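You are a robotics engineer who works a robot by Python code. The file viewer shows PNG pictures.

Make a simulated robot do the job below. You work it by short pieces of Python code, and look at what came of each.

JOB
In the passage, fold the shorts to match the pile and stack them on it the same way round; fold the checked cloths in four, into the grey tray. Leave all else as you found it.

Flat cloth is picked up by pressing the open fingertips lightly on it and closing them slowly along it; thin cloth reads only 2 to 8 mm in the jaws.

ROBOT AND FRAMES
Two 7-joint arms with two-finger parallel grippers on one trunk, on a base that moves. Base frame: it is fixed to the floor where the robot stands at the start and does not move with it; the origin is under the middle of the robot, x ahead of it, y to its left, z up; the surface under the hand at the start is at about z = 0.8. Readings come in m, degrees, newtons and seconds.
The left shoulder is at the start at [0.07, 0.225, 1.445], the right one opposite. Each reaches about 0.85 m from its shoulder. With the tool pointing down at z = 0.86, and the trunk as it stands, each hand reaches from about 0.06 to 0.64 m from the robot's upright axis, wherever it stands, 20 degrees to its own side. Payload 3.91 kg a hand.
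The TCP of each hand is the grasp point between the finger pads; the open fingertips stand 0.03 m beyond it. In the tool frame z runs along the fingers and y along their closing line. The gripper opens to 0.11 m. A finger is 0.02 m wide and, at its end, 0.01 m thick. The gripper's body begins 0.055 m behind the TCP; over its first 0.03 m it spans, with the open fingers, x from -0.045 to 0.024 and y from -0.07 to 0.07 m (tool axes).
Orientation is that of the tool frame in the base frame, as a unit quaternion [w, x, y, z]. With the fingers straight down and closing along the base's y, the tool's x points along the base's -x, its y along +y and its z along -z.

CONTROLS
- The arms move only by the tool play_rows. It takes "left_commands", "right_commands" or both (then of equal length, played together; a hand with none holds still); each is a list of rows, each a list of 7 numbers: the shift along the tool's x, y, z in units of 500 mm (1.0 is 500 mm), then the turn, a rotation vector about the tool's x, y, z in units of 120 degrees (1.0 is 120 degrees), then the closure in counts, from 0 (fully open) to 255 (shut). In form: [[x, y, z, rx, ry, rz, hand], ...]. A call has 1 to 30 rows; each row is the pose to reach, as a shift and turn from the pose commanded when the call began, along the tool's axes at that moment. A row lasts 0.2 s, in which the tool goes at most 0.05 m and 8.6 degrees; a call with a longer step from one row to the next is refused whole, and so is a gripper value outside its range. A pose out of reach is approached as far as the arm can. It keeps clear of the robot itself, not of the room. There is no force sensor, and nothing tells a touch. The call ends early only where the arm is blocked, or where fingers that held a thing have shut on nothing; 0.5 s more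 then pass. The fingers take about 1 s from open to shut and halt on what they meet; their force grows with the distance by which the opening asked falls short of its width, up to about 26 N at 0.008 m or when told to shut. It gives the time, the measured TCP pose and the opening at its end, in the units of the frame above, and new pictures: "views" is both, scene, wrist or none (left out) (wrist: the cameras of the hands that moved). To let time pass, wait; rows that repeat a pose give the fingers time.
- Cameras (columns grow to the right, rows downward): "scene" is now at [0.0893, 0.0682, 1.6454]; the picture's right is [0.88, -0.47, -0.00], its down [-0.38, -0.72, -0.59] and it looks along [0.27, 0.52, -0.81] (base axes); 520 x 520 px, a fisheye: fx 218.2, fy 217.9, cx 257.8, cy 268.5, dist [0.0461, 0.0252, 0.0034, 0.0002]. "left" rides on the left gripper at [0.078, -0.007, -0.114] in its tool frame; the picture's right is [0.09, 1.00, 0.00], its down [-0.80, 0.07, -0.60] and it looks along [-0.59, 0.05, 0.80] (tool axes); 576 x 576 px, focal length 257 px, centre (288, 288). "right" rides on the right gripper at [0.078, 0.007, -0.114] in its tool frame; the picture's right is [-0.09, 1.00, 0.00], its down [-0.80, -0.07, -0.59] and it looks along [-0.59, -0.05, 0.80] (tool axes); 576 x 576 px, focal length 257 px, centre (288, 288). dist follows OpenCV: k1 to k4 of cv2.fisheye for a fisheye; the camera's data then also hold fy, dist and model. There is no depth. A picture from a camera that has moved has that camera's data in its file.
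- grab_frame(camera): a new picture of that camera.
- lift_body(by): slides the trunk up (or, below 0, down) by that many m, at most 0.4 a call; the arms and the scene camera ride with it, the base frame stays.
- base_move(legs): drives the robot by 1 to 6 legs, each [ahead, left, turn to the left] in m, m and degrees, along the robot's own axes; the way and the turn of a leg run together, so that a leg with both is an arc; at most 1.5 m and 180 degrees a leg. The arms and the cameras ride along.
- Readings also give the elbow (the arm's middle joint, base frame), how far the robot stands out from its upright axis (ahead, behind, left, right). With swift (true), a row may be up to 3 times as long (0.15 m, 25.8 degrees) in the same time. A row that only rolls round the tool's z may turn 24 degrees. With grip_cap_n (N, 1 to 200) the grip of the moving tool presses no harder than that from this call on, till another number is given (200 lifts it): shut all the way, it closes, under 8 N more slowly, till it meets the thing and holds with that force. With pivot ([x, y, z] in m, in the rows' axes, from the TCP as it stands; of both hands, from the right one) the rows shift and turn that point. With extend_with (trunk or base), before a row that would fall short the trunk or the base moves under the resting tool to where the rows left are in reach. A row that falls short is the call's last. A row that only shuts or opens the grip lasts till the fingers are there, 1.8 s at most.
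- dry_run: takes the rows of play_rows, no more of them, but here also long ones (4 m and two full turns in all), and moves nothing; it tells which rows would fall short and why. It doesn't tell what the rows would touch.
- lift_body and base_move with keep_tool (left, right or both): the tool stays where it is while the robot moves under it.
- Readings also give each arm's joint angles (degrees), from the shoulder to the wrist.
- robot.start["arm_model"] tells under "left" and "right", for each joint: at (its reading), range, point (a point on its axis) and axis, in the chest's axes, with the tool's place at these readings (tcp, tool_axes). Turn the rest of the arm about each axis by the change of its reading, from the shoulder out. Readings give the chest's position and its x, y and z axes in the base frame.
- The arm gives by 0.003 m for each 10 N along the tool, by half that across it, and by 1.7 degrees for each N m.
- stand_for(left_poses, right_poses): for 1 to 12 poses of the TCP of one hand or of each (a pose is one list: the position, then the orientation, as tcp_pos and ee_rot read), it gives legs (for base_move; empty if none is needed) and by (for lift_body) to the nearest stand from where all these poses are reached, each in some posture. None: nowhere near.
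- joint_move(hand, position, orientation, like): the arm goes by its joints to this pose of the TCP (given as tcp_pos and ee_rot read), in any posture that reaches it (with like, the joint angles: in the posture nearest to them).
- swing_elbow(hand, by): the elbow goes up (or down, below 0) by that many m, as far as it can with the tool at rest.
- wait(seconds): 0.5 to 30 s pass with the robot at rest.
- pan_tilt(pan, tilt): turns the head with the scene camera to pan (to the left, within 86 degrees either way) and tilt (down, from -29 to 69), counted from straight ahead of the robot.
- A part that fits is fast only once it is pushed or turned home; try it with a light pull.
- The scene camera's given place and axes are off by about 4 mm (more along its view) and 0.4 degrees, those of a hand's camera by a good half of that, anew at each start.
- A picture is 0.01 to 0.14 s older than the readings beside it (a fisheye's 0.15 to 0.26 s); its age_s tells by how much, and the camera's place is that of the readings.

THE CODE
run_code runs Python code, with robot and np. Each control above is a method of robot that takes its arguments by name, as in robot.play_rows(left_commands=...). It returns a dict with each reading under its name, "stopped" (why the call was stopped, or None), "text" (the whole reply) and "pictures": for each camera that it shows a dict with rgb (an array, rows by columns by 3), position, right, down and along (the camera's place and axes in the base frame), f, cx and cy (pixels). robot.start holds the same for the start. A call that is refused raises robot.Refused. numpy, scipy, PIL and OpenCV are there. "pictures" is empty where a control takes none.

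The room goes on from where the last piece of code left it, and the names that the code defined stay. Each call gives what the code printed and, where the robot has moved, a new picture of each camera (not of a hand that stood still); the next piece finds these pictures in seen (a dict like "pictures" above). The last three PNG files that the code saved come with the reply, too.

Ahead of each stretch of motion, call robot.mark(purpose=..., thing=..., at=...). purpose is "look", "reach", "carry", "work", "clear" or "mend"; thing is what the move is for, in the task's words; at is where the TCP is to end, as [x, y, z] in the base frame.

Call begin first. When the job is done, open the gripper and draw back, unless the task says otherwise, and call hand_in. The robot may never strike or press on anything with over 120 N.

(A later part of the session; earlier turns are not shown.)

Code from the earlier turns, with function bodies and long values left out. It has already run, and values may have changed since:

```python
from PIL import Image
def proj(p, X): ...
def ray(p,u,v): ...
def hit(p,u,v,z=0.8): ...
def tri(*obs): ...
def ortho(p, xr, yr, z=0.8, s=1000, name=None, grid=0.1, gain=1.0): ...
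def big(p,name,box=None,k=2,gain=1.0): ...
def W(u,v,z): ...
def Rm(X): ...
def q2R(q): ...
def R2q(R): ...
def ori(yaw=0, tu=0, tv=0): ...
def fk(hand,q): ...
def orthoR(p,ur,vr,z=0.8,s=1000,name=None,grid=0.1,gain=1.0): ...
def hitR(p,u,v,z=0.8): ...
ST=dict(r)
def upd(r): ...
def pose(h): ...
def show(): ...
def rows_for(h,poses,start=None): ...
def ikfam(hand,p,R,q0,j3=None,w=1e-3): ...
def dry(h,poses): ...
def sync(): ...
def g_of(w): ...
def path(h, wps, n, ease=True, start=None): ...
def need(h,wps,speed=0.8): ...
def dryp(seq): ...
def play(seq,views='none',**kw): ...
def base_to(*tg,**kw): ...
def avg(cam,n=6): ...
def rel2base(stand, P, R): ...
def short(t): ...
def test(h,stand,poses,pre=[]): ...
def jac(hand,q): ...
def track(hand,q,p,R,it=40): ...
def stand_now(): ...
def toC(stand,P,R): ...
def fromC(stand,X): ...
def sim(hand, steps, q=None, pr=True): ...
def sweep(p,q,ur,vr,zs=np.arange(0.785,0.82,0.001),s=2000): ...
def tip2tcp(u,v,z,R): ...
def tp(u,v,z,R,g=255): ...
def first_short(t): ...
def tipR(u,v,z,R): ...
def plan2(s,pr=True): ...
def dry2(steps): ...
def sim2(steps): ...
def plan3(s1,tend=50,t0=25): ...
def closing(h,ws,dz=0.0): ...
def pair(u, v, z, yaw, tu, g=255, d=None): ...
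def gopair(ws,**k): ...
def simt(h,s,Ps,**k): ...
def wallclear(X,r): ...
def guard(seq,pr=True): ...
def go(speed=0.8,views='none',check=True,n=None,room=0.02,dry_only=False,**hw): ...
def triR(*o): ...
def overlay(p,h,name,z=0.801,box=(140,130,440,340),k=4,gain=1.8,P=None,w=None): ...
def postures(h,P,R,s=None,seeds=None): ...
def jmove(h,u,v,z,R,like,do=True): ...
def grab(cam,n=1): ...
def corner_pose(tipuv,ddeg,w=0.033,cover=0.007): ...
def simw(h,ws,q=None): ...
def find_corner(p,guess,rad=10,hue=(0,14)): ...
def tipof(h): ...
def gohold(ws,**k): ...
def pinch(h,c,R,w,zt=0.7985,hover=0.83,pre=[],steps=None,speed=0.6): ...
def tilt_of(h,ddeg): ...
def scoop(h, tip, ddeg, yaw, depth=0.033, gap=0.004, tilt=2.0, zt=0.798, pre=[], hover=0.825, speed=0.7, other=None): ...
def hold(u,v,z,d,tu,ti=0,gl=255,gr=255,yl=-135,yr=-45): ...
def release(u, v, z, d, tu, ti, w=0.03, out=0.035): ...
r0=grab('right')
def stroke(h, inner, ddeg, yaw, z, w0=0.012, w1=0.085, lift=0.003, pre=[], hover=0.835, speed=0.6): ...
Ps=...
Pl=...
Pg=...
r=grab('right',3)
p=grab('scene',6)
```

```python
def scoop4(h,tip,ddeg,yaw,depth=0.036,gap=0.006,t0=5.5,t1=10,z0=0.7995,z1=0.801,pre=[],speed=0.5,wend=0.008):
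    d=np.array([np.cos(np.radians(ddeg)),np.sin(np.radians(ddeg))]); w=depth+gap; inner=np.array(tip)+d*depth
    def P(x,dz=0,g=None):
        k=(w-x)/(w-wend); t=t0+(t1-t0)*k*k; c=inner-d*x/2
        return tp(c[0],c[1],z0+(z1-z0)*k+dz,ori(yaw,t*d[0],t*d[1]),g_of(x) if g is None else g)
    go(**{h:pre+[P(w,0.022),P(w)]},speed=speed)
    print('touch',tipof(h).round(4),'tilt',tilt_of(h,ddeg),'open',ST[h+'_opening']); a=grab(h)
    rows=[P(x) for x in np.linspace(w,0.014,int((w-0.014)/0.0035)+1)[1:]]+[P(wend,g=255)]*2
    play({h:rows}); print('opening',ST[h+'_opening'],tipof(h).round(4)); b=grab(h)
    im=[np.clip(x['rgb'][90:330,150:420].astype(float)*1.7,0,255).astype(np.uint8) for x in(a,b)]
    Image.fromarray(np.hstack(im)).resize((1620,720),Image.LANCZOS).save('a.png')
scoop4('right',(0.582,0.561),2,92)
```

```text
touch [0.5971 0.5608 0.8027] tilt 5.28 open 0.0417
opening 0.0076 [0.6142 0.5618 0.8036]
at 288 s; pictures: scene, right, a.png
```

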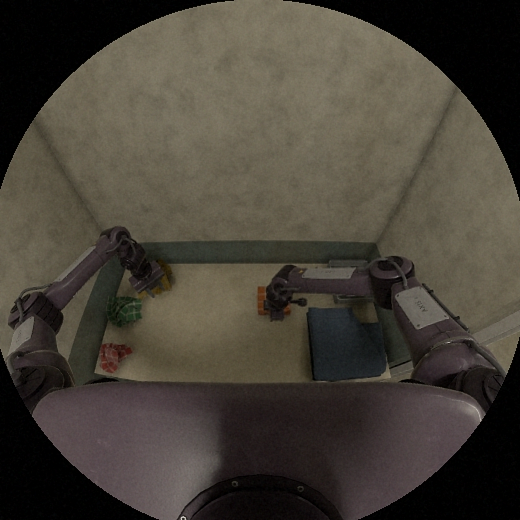

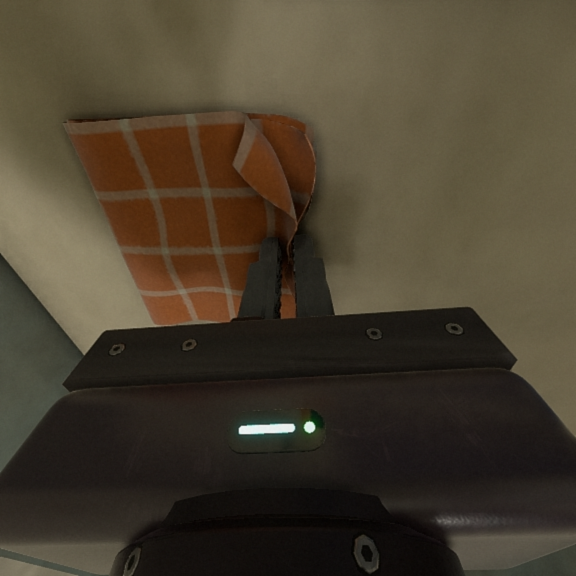

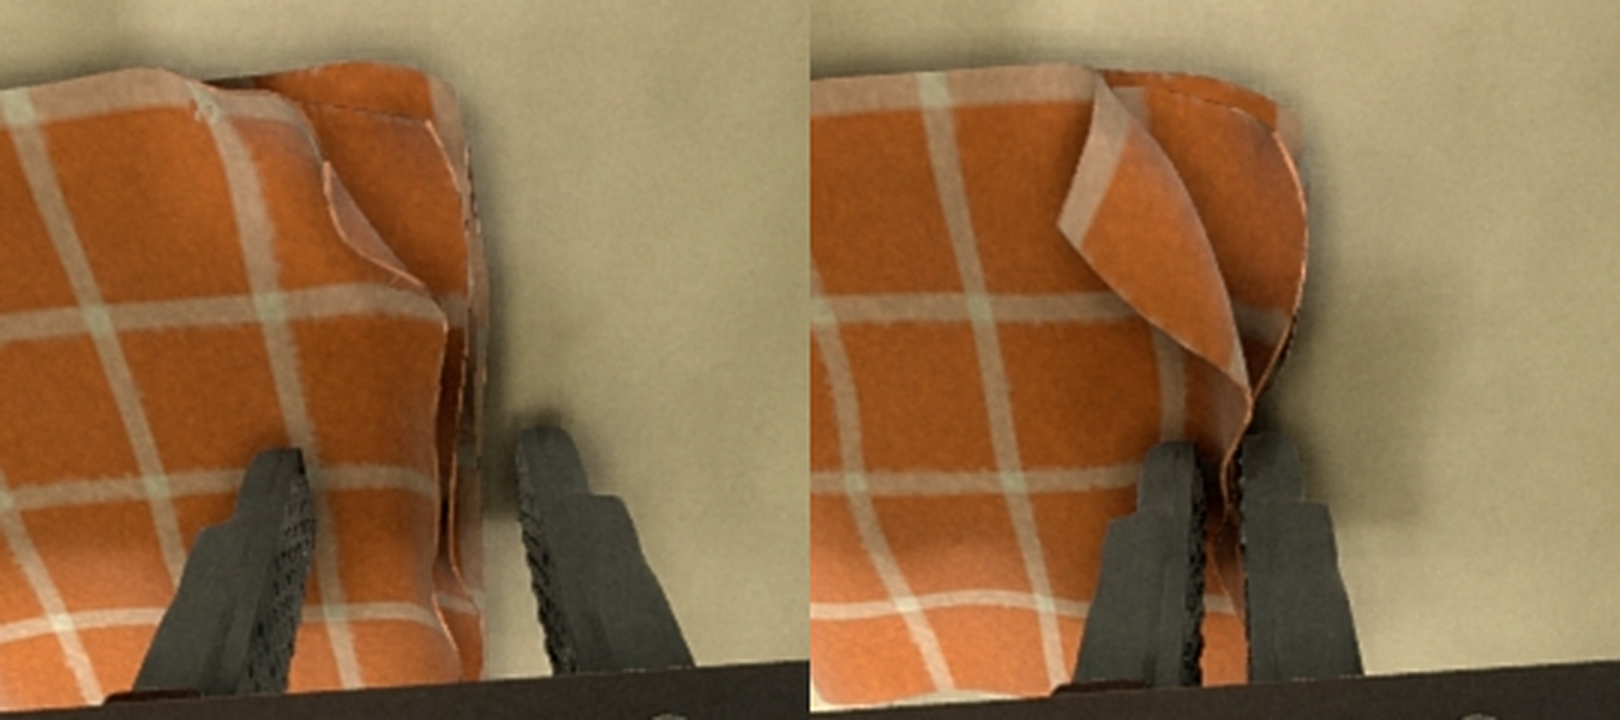

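```python
robot.mark(purpose='carry',thing='orange checked cloth',at=list(W(0.745,0.24,0.845)))
go(right=[tp(0.63,0.561,0.85,ori(92,10,0)),tp(0.665,0.555,0.92,ori(88,10,0)),tp(0.67,0.47,1.03,ori(45,8,-8))],speed=0.55)
show()
r=grab('right',3); big(r,'b.png',(100,30,460,330),3.5,1.8)
p=grab('scene',4); big(p,'a.png',(235,235,395,345),7,1.6)
```

```text
left room [0.6294 1.     0.9604] z [ 0.  0. -1.] x [0.7  0.71 0.  ] open 0.0352 elbow [0.36 1.08 1.29] [48.5, 54.3, -61.3, 74.2, -76.5, -20.2, -33.0]
right room [0.6657 0.4733 1.06  ] z [ 0.14 -0.14 -0.98] x [-0.71 -0.71  0.  ] open 0.0027 elbow [0.48 0.28 1.41] [91.1, 27.8, -108.0, 88.1, -75.3, -9.4, 105.2]
base [0.137 0.627] -0.2 chest z 1.4093 out [0.58, 0.26, 0.53, 0.42] stopped None t 292.1
at 293 s; pictures: scene, right, b.png, a.png
```

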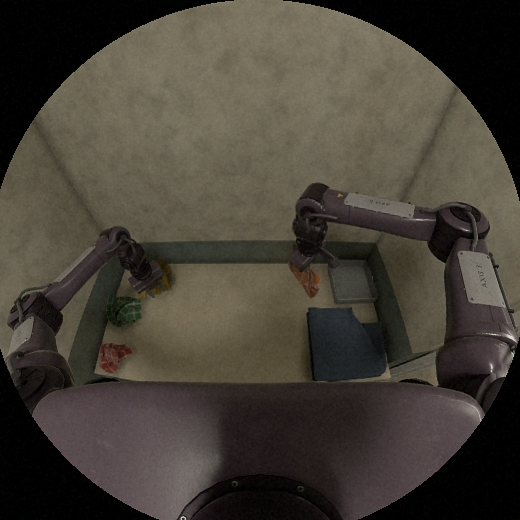

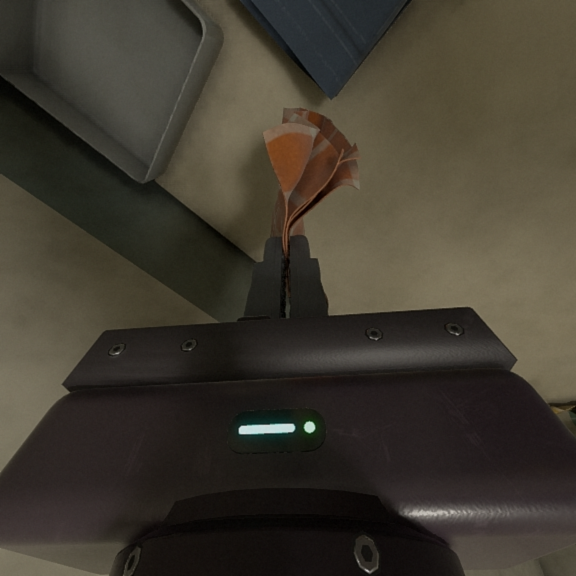

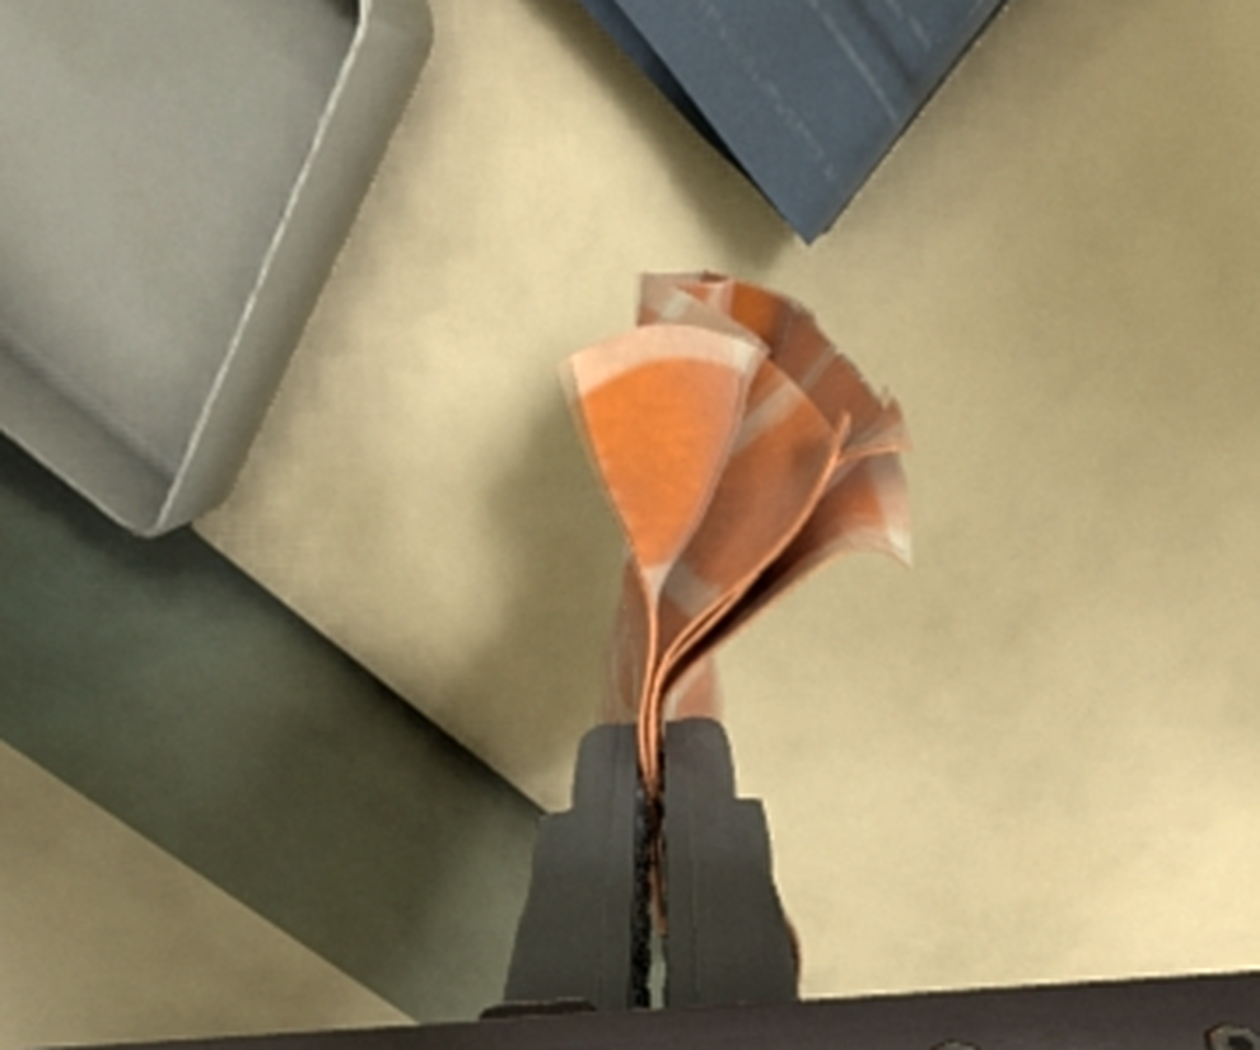

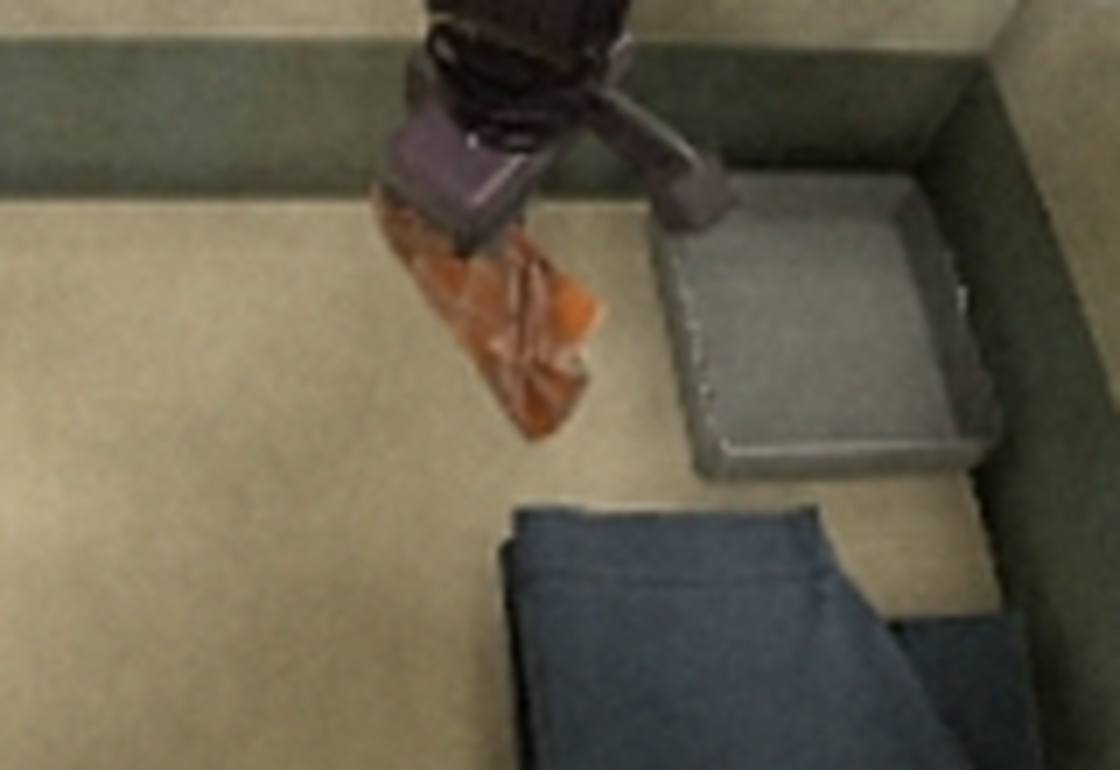

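```python
r_=upd(robot.base_move(legs=[[0.063,0.063,0]],keep_tool='both')); sync(); show()
r_=upd(robot.lift_body(by=-0.055,keep_tool='both')); sync(); show()
r=grab('right',3); big(r,'b.png',(0,0,460,330),3,1.8)
p=grab('scene',6); orthoR(p,(0.55,0.9),(0.05,0.45),0.845,2500,'a.png',0.02,1.7)
orthoR(r,(0.6,0.88),(0.08,0.46),0.845,2500,'c.png',0.02,1.7)
```

```text
left room [0.6284 0.9999 0.961 ] z [ 0.  0. -1.] x [0.71 0.71 0.  ] open 0.0352 elbow [0.39 1.16 1.29] [41.7, 58.5, -61.1, 94.6, -76.8, -24.4, -17.6]
right room [0.6648 0.4729 1.0604] z [ 0.14 -0.14 -0.98] x [-0.71 -0.71 -0.  ] open 0.0027 elbow [0.5  0.27 1.41] [91.6, 44.2, -108.8, 106.3, -75.6, -14.6, 106.3]
base [0.201 0.692] -0.4 chest z 1.4092 out [0.52, 0.26, 0.55, 0.49] stopped None t 295.8
left room [0.629  0.9999 0.9616] z [ 0.  0. -1.] x [0.7  0.71 0.  ] open 0.0352 elbow [0.4  1.17 1.26] [48.6, 61.8, -61.6, 101.0, -84.0, -20.1, -11.1]
right room [0.6657 0.4729 1.0611] z [ 0.14 -0.14 -0.98] x [-0.71 -0.71 -0.  ] open 0.0027 elbow [0.49 0.26 1.38] [97.5, 45.7, -105.3, 109.7, -82.2, -9.2, 108.3]
base [0.201 0.692] -0.4 chest z 1.3545 out [0.52, 0.26, 0.56, 0.5] stopped None t 297.2
at 297 s; pictures: scene, b.png, a.png, c.png
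```

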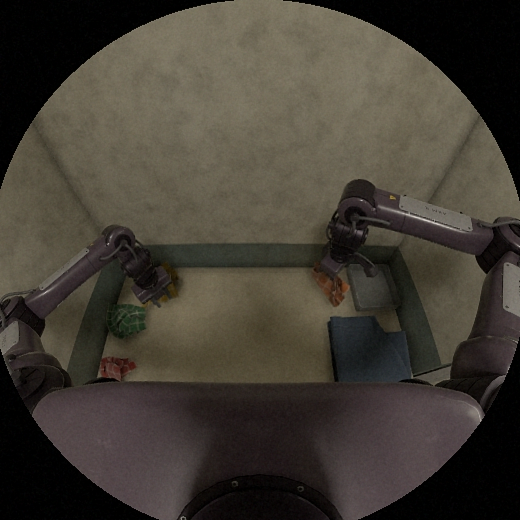

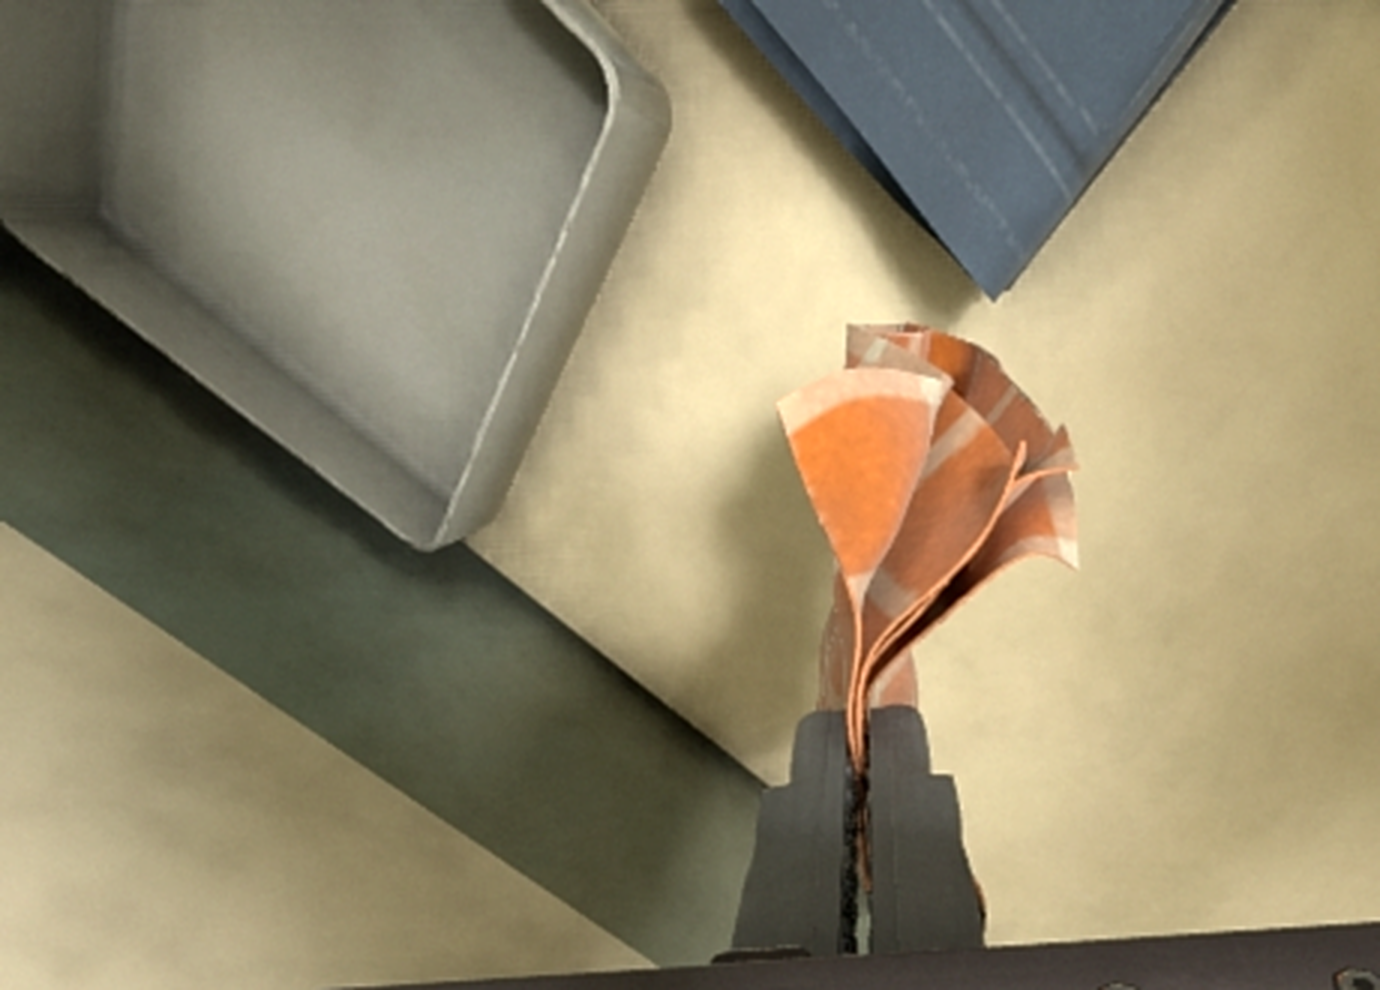

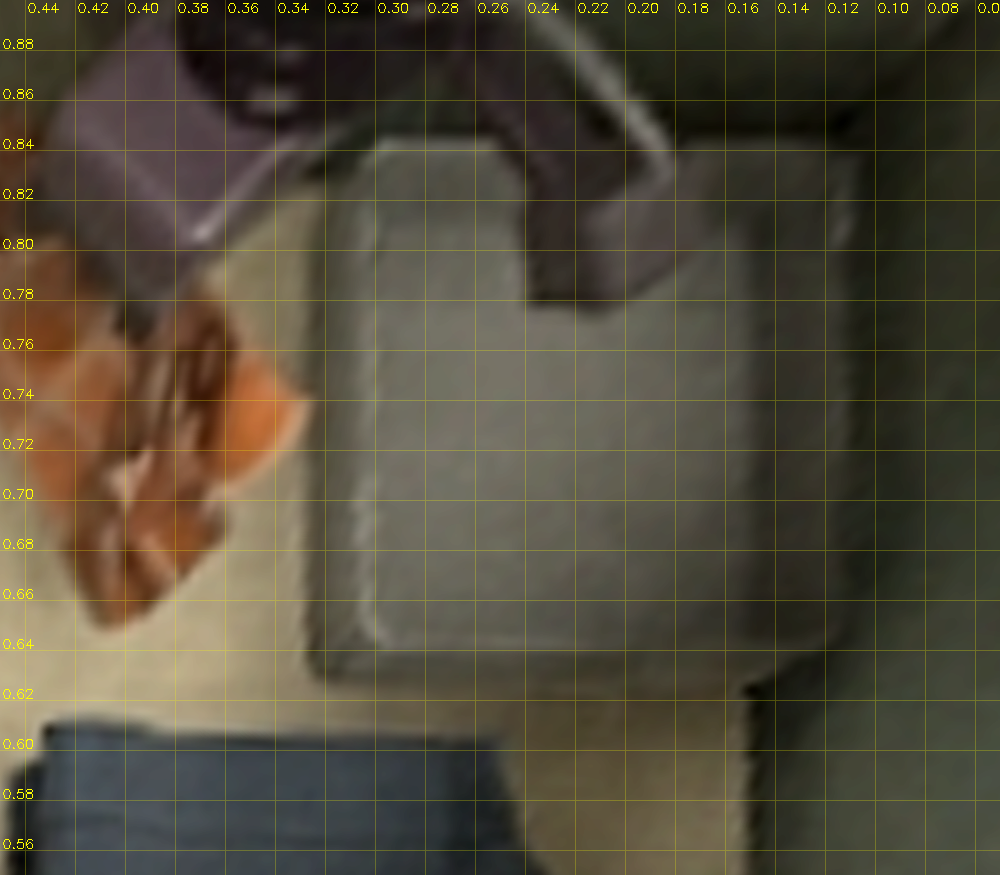

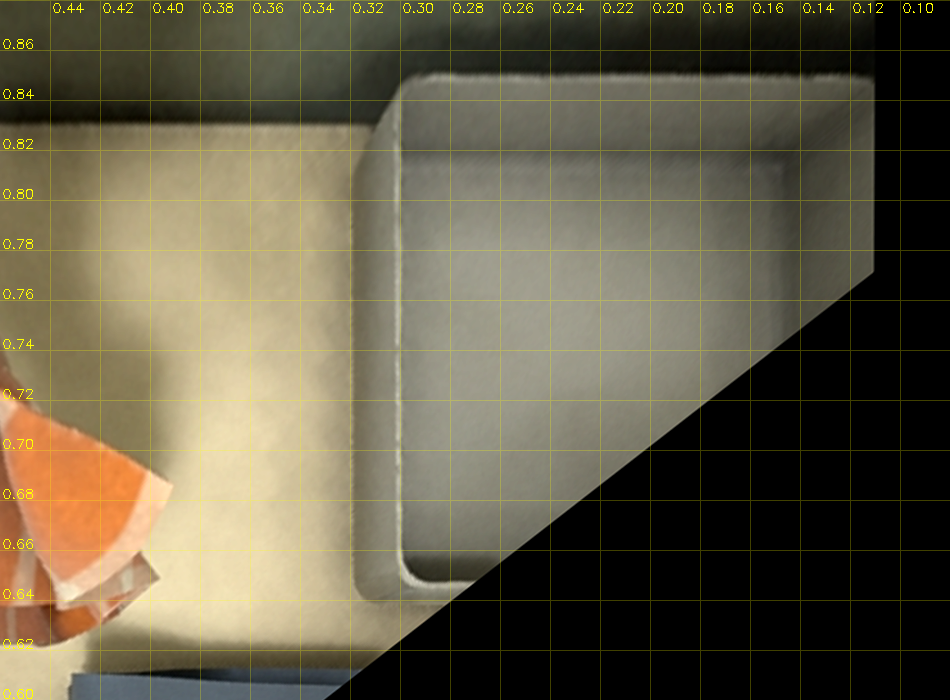

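```python
ws=[tp(0.73,0.33,1.0,ori(15,5,-18)),tp(0.747,0.21,0.97,ori(0,0,-25)),tp(0.747,0.165,0.935,ori(0,0,-28))]
simw('right',ws); go(right=ws,dry_only=True)
go(right=ws,speed=0.55); show()
r=grab('right',3); big(r,'b.png',(60,0,520,330),3,1.8)
p=grab('scene',6); big(p,'a.png',(335,245,415,325),12,1.9)
```

```text
right [0.727 0.339 1.028] q [  87   27 -111   62  -75  -10  112] err 0.000 elbow [0.48 0.28 1.39] wrist [0.71 0.41 1.29]
  right [0.747 0.223 0.997] q [  80   22 -116   33  -72   -5  107] err 0.000 elbow [0.49 0.3  1.35] wrist [0.75 0.33 1.24]
  right [0.747 0.179 0.961] q [  71   11 -131    9  -65   10  102] err 0.000 elbow [0.48 0.35 1.3 ] wrist [0.74 0.31 1.19]
   right least wall room 0.031 hand row 10 end q [  85   44 -117   56  -70  -13  106]
every row is in reach
left room [0.6289 0.999  0.9612] z [ 0.  0. -1.] x [0.71 0.71 0.  ] open 0.0352 elbow [0.4  1.17 1.26] [48.6, 61.8, -61.8, 101.1, -83.8, -20.1, -11.1]
right room [0.7464 0.1797 0.9602] z [-0.   -0.47 -0.88] x [-1.  0.  0.] open 0.0027 elbow [0.5  0.27 1.34] [88.3, 43.8, -123.3, 58.4, -67.9, -10.4, 108.7]
base [0.201 0.692] -0.4 chest z 1.3547 out [0.6, 0.26, 0.56, 0.53] stopped None t 301.7
at 302 s; pictures: scene, right, b.png, a.png
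```

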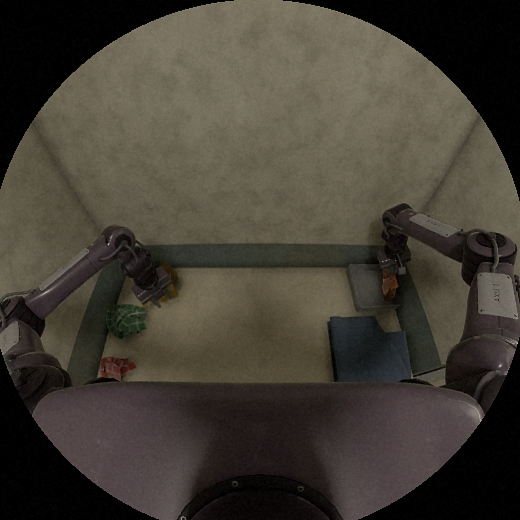

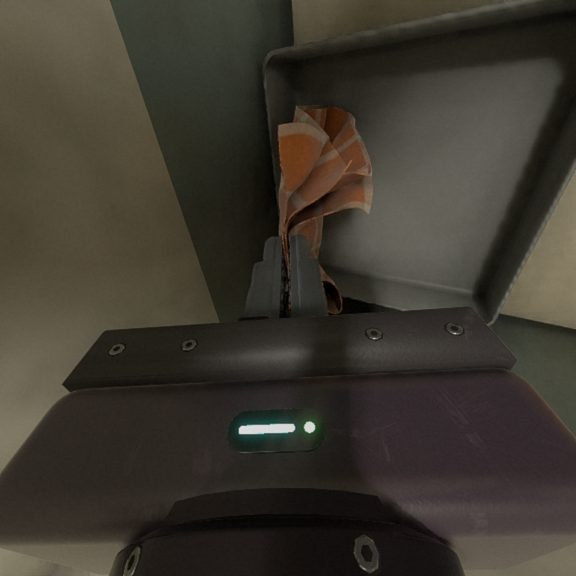

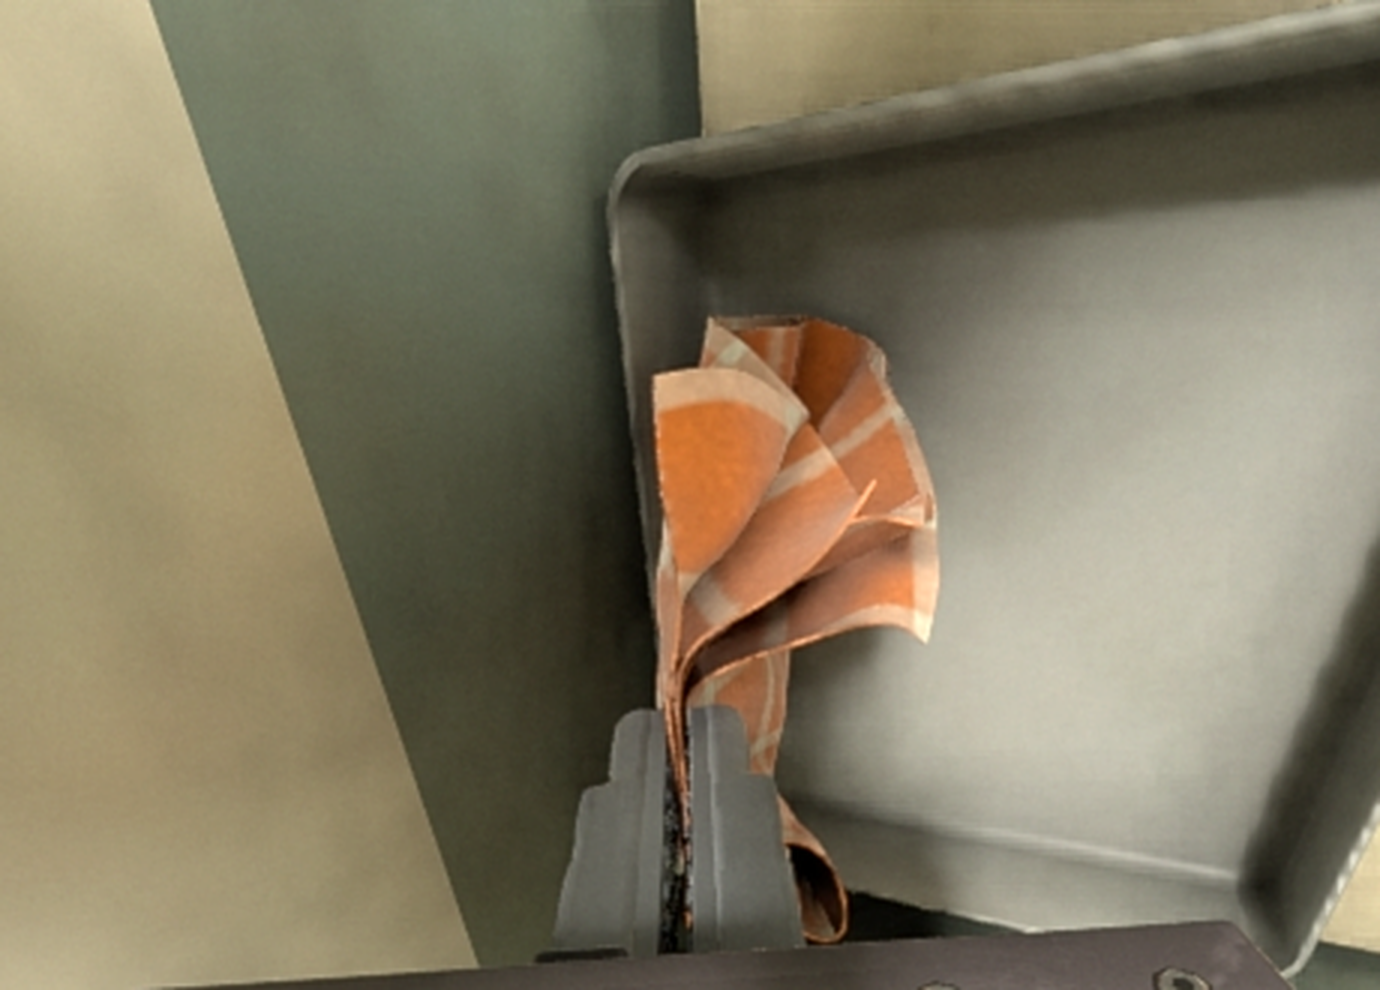

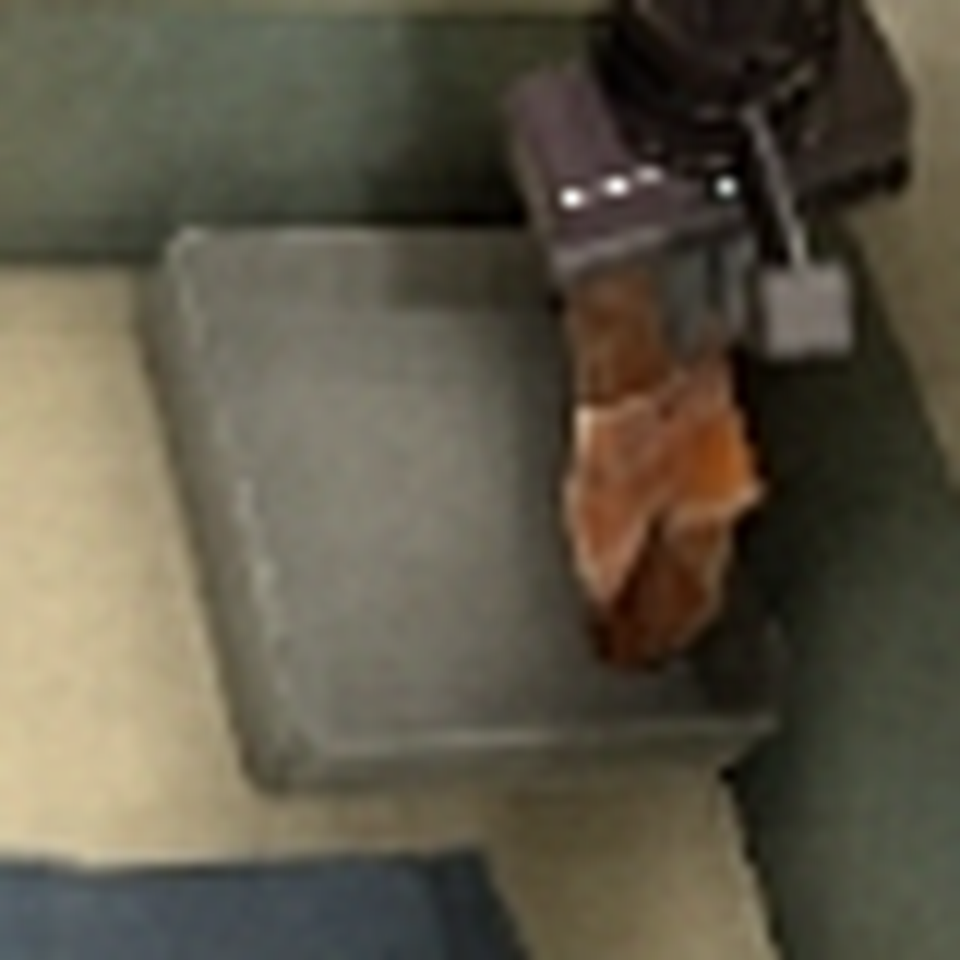

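```python
def simw(h,ws,q=None): return sim(h,[(stand_now(),Rm(w[0]),w[1]) for w in ws],q=q)
print(triR((r,313,107),(p,387.9,300.4)))
print('A tip',triR((r,60+930/3,640/3),(p,335+580/12,245+412/12)))
print('B tip',triR((r,60+655/3,375/3),(p,335+762/12,245+487/12)))
for z in (0.803,0.815,0.83): print(z,hitR(r,297,107,z).round(3),hitR(r,330,107,z).round(3))
print('rim corner far-left',triR((r,60+1300/3,965/3),(p,335+180/12,245+235/12)))
print('rim near right',triR((r,60+620/3,172/3),(p,335+780/12,245+712/12)))
orthoR(r,(0.62,0.88),(0.08,0.34),0.803,3500,'a.png',0.02,1.9)
```

```text
(array([0.6827, 0.1332, 0.8004]), [[5.0, 3.1], [1.2, 0.3]])
A tip (array([0.7251, 0.2093, 0.9114]), [[-0.8, -5.4], [-0.3, -0.7]])
B tip (array([0.6804, 0.1668, 0.9324]), [[-0.3, -0.4], [-0.0, -0.0]])
0.803 [0.679 0.114 0.803] [0.681 0.145 0.803]
0.815 [0.678 0.12  0.815] [0.68  0.15  0.815]
0.83 [0.678 0.127 0.83 ] [0.68  0.155 0.83 ]
rim corner far-left (array([0.8295, 0.3044, 0.8573]), [[0.0, 0.5], [0.0, 0.1]])
rim near right (array([0.646 , 0.1101, 0.8376]), [[2.7, 0.6], [0.5, -0.0]])
at 302 s; pictures: a.png
```

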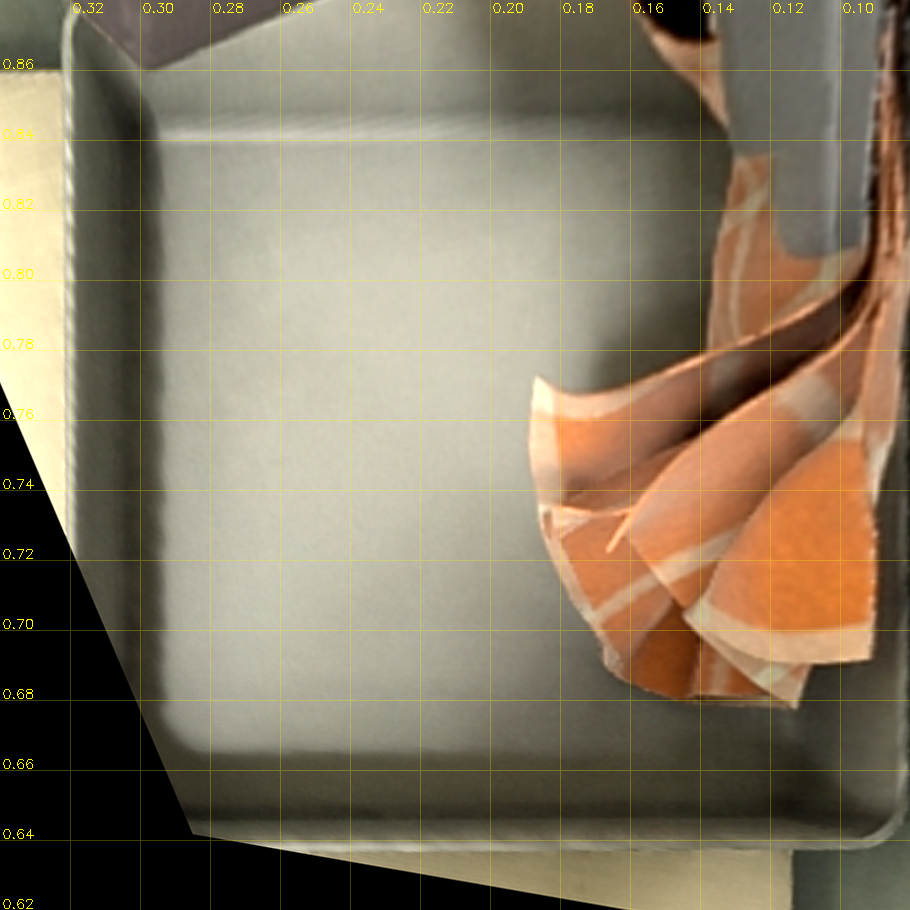

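```python
ws=[tp(0.745,0.172,0.915,ori(0,0,-25)),tp(0.743,0.205,0.893,ori(0,0,-15)),tp(0.74,0.238,0.862,ori(0,0,-2))]
simw('right',ws)
go(right=ws,speed=0.35); show()
r=grab('right',3); big(r,'b.png',(60,0,520,330),3,1.8)
p=grab('scene',6); big(p,'a.png',(335,245,415,325),12,1.9)
```

```text
right [0.745 0.185 0.942] q [  86   43 -123   55  -66   -7  107] err 0.000 elbow [0.5  0.27 1.33] wrist [0.75 0.29 1.19]
  right [0.743 0.213 0.922] q [  83   44 -119   55  -63    0  106] err 0.000 elbow [0.49 0.27 1.32] wrist [0.74 0.28 1.18]
  right [0.74  0.239 0.892] q [  78   44 -116   51  -58   12  102] err 0.000 elbow [0.49 0.27 1.3 ] wrist [0.74 0.26 1.16]
left room [0.6288 0.999  0.9612] z [ 0.  0. -1.] x [0.71 0.71 0.  ] open 0.0352 elbow [0.4  1.17 1.26] [48.6, 61.8, -61.8, 101.1, -83.8, -20.1, -11.1]
right room [0.7396 0.2398 0.8907] z [ 0.   -0.03 -1.  ] x [-1. -0. -0.] open 0.0027 elbow [0.48 0.26 1.3 ] [77.6, 45.5, -113.9, 52.2, -58.2, 10.0, 101.5]
base [0.201 0.692] -0.4 chest z 1.3547 out [0.59, 0.26, 0.56, 0.5] stopped None t 304.7
at 305 s; pictures: scene, right, b.png, a.png
```

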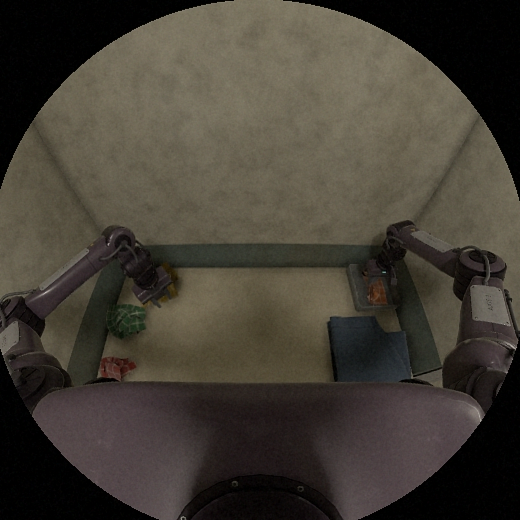

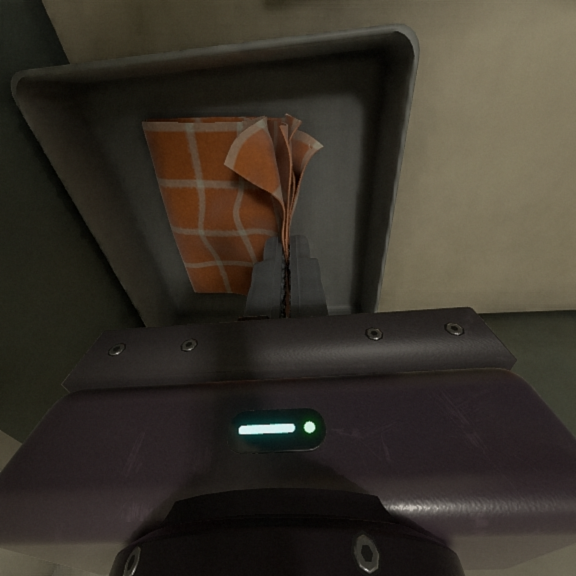

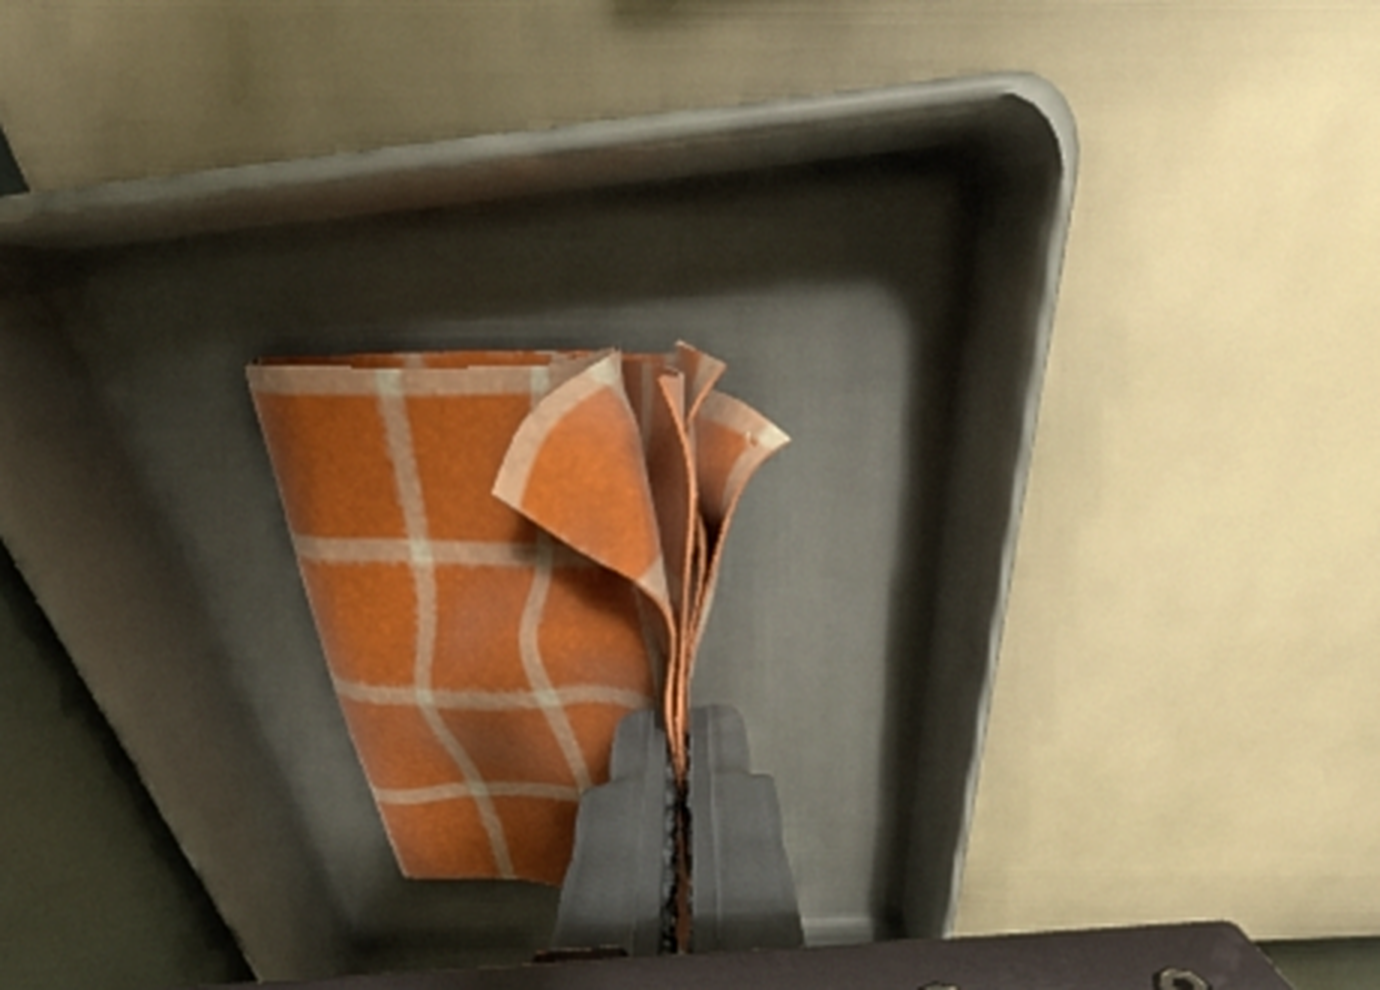

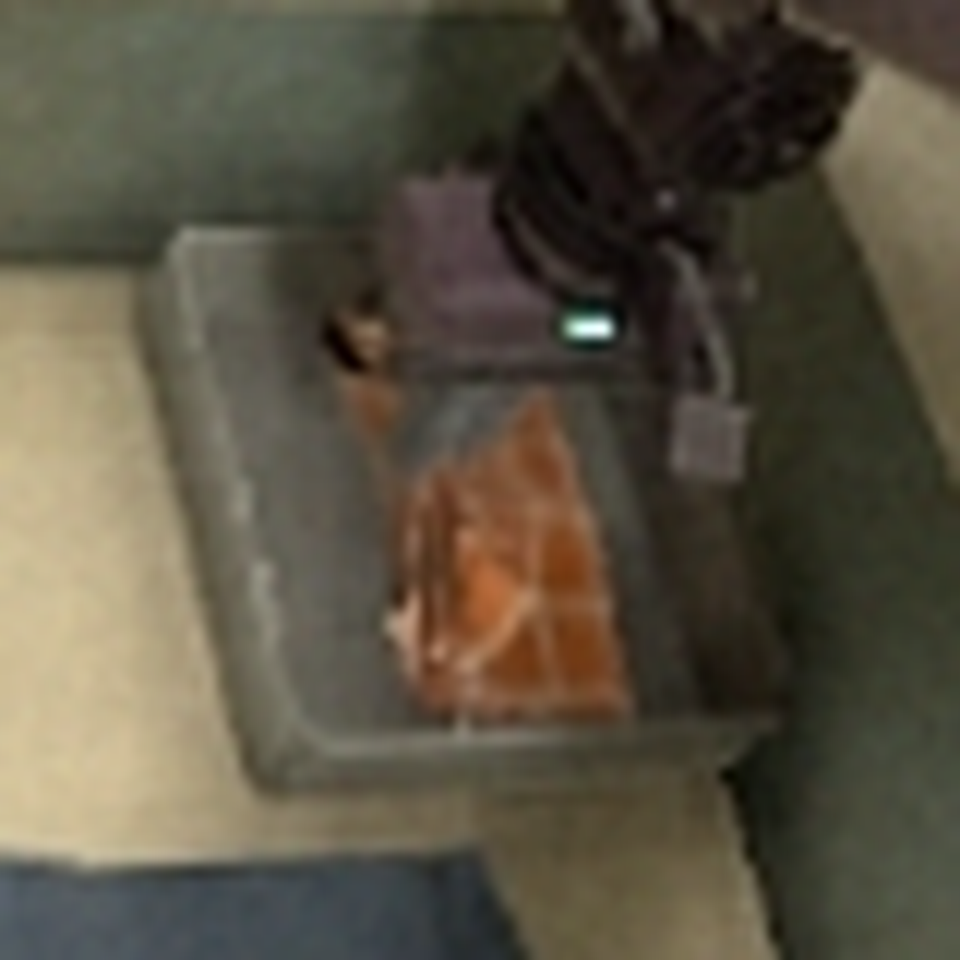

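```python
for z in (0.805,0.812): print(z,hitR(r,143.3,121.7,z).round(3),hitR(r,195,292.3,z).round(3),hitR(r,190,126,z).round(3),hitR(r,240,126,z).round(3))
orthoR(r,(0.62,0.88),(0.08,0.34),0.808,3500,'a.png',0.02,1.9)
```

```text
0.805 [0.669 0.147 0.805] [0.815 0.138 0.805] [0.674 0.177 0.805] [0.677 0.211 0.805]
0.812 [0.669 0.15  0.812] [0.809 0.142 0.812] [0.674 0.18  0.812] [0.676 0.212 0.812]
at 305 s; pictures: a.png
```

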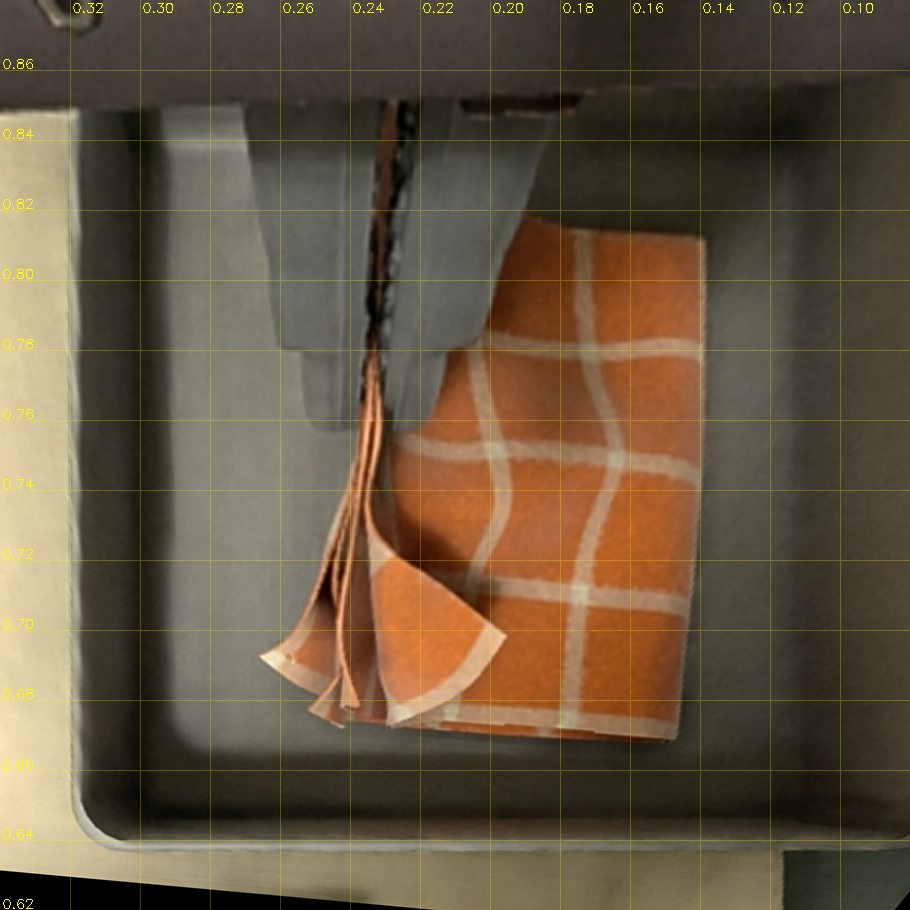

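```python
go(right=[tp(0.741,0.246,0.838,ori(-2,0,-6)),tp(0.742,0.249,0.817,ori(-3,0,-12))],speed=0.35)
r0=grab('right')
robot.mark(purpose='clear',thing='orange checked cloth',at=list(W(0.735,0.275,0.90)))
R=ori(-3,0,-12); g=g_of(0.013)
rows=[tp(0.742,0.249,0.817,R,g)]*3+[tp(0.742,v,z,R,g) for v,z in ((0.256,0.821),(0.263,0.828),(0.269,0.838),(0.273,0.852),(0.273,0.868))]
print(short(dryp({'right':rows}))); play({'right':rows}); show()
r=grab('right',3)
Image.fromarray(np.clip(np.hstack([r0['rgb'][40:330,80:400],r['rgb'][40:330,80:400]])*1.9,0,255).astype(np.uint8)).resize((1600,725),Image.LANCZOS).save('b.png')
orthoR(r,(0.62,0.88),(0.08,0.34),0.812,3500,'a.png',0.02,1.9)
p=grab('scene',6); big(p,'c.png',(335,245,415,325),12,1.9)
```

```text
every row is in reach
left room [0.6288 0.9992 0.9611] z [ 0.  0. -1.] x [0.71 0.71 0.  ] open 0.0352 elbow [0.4  1.17 1.26] [48.6, 61.8, -61.8, 101.0, -83.8, -20.1, -11.1]
right room [0.7405 0.28   0.8965] z [-0.01 -0.21 -0.98] x [-1.    0.05 -0.  ] open 0.0128 elbow [0.5  0.28 1.3 ] [80.0, 41.4, -115.8, 60.3, -62.5, -2.6, 115.3]
base [0.201 0.692] -0.4 chest z 1.3546 out [0.6, 0.26, 0.56, 0.48] stopped None t 309.0
at 309 s; pictures: scene, right, b.png, a.png, c.png
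```

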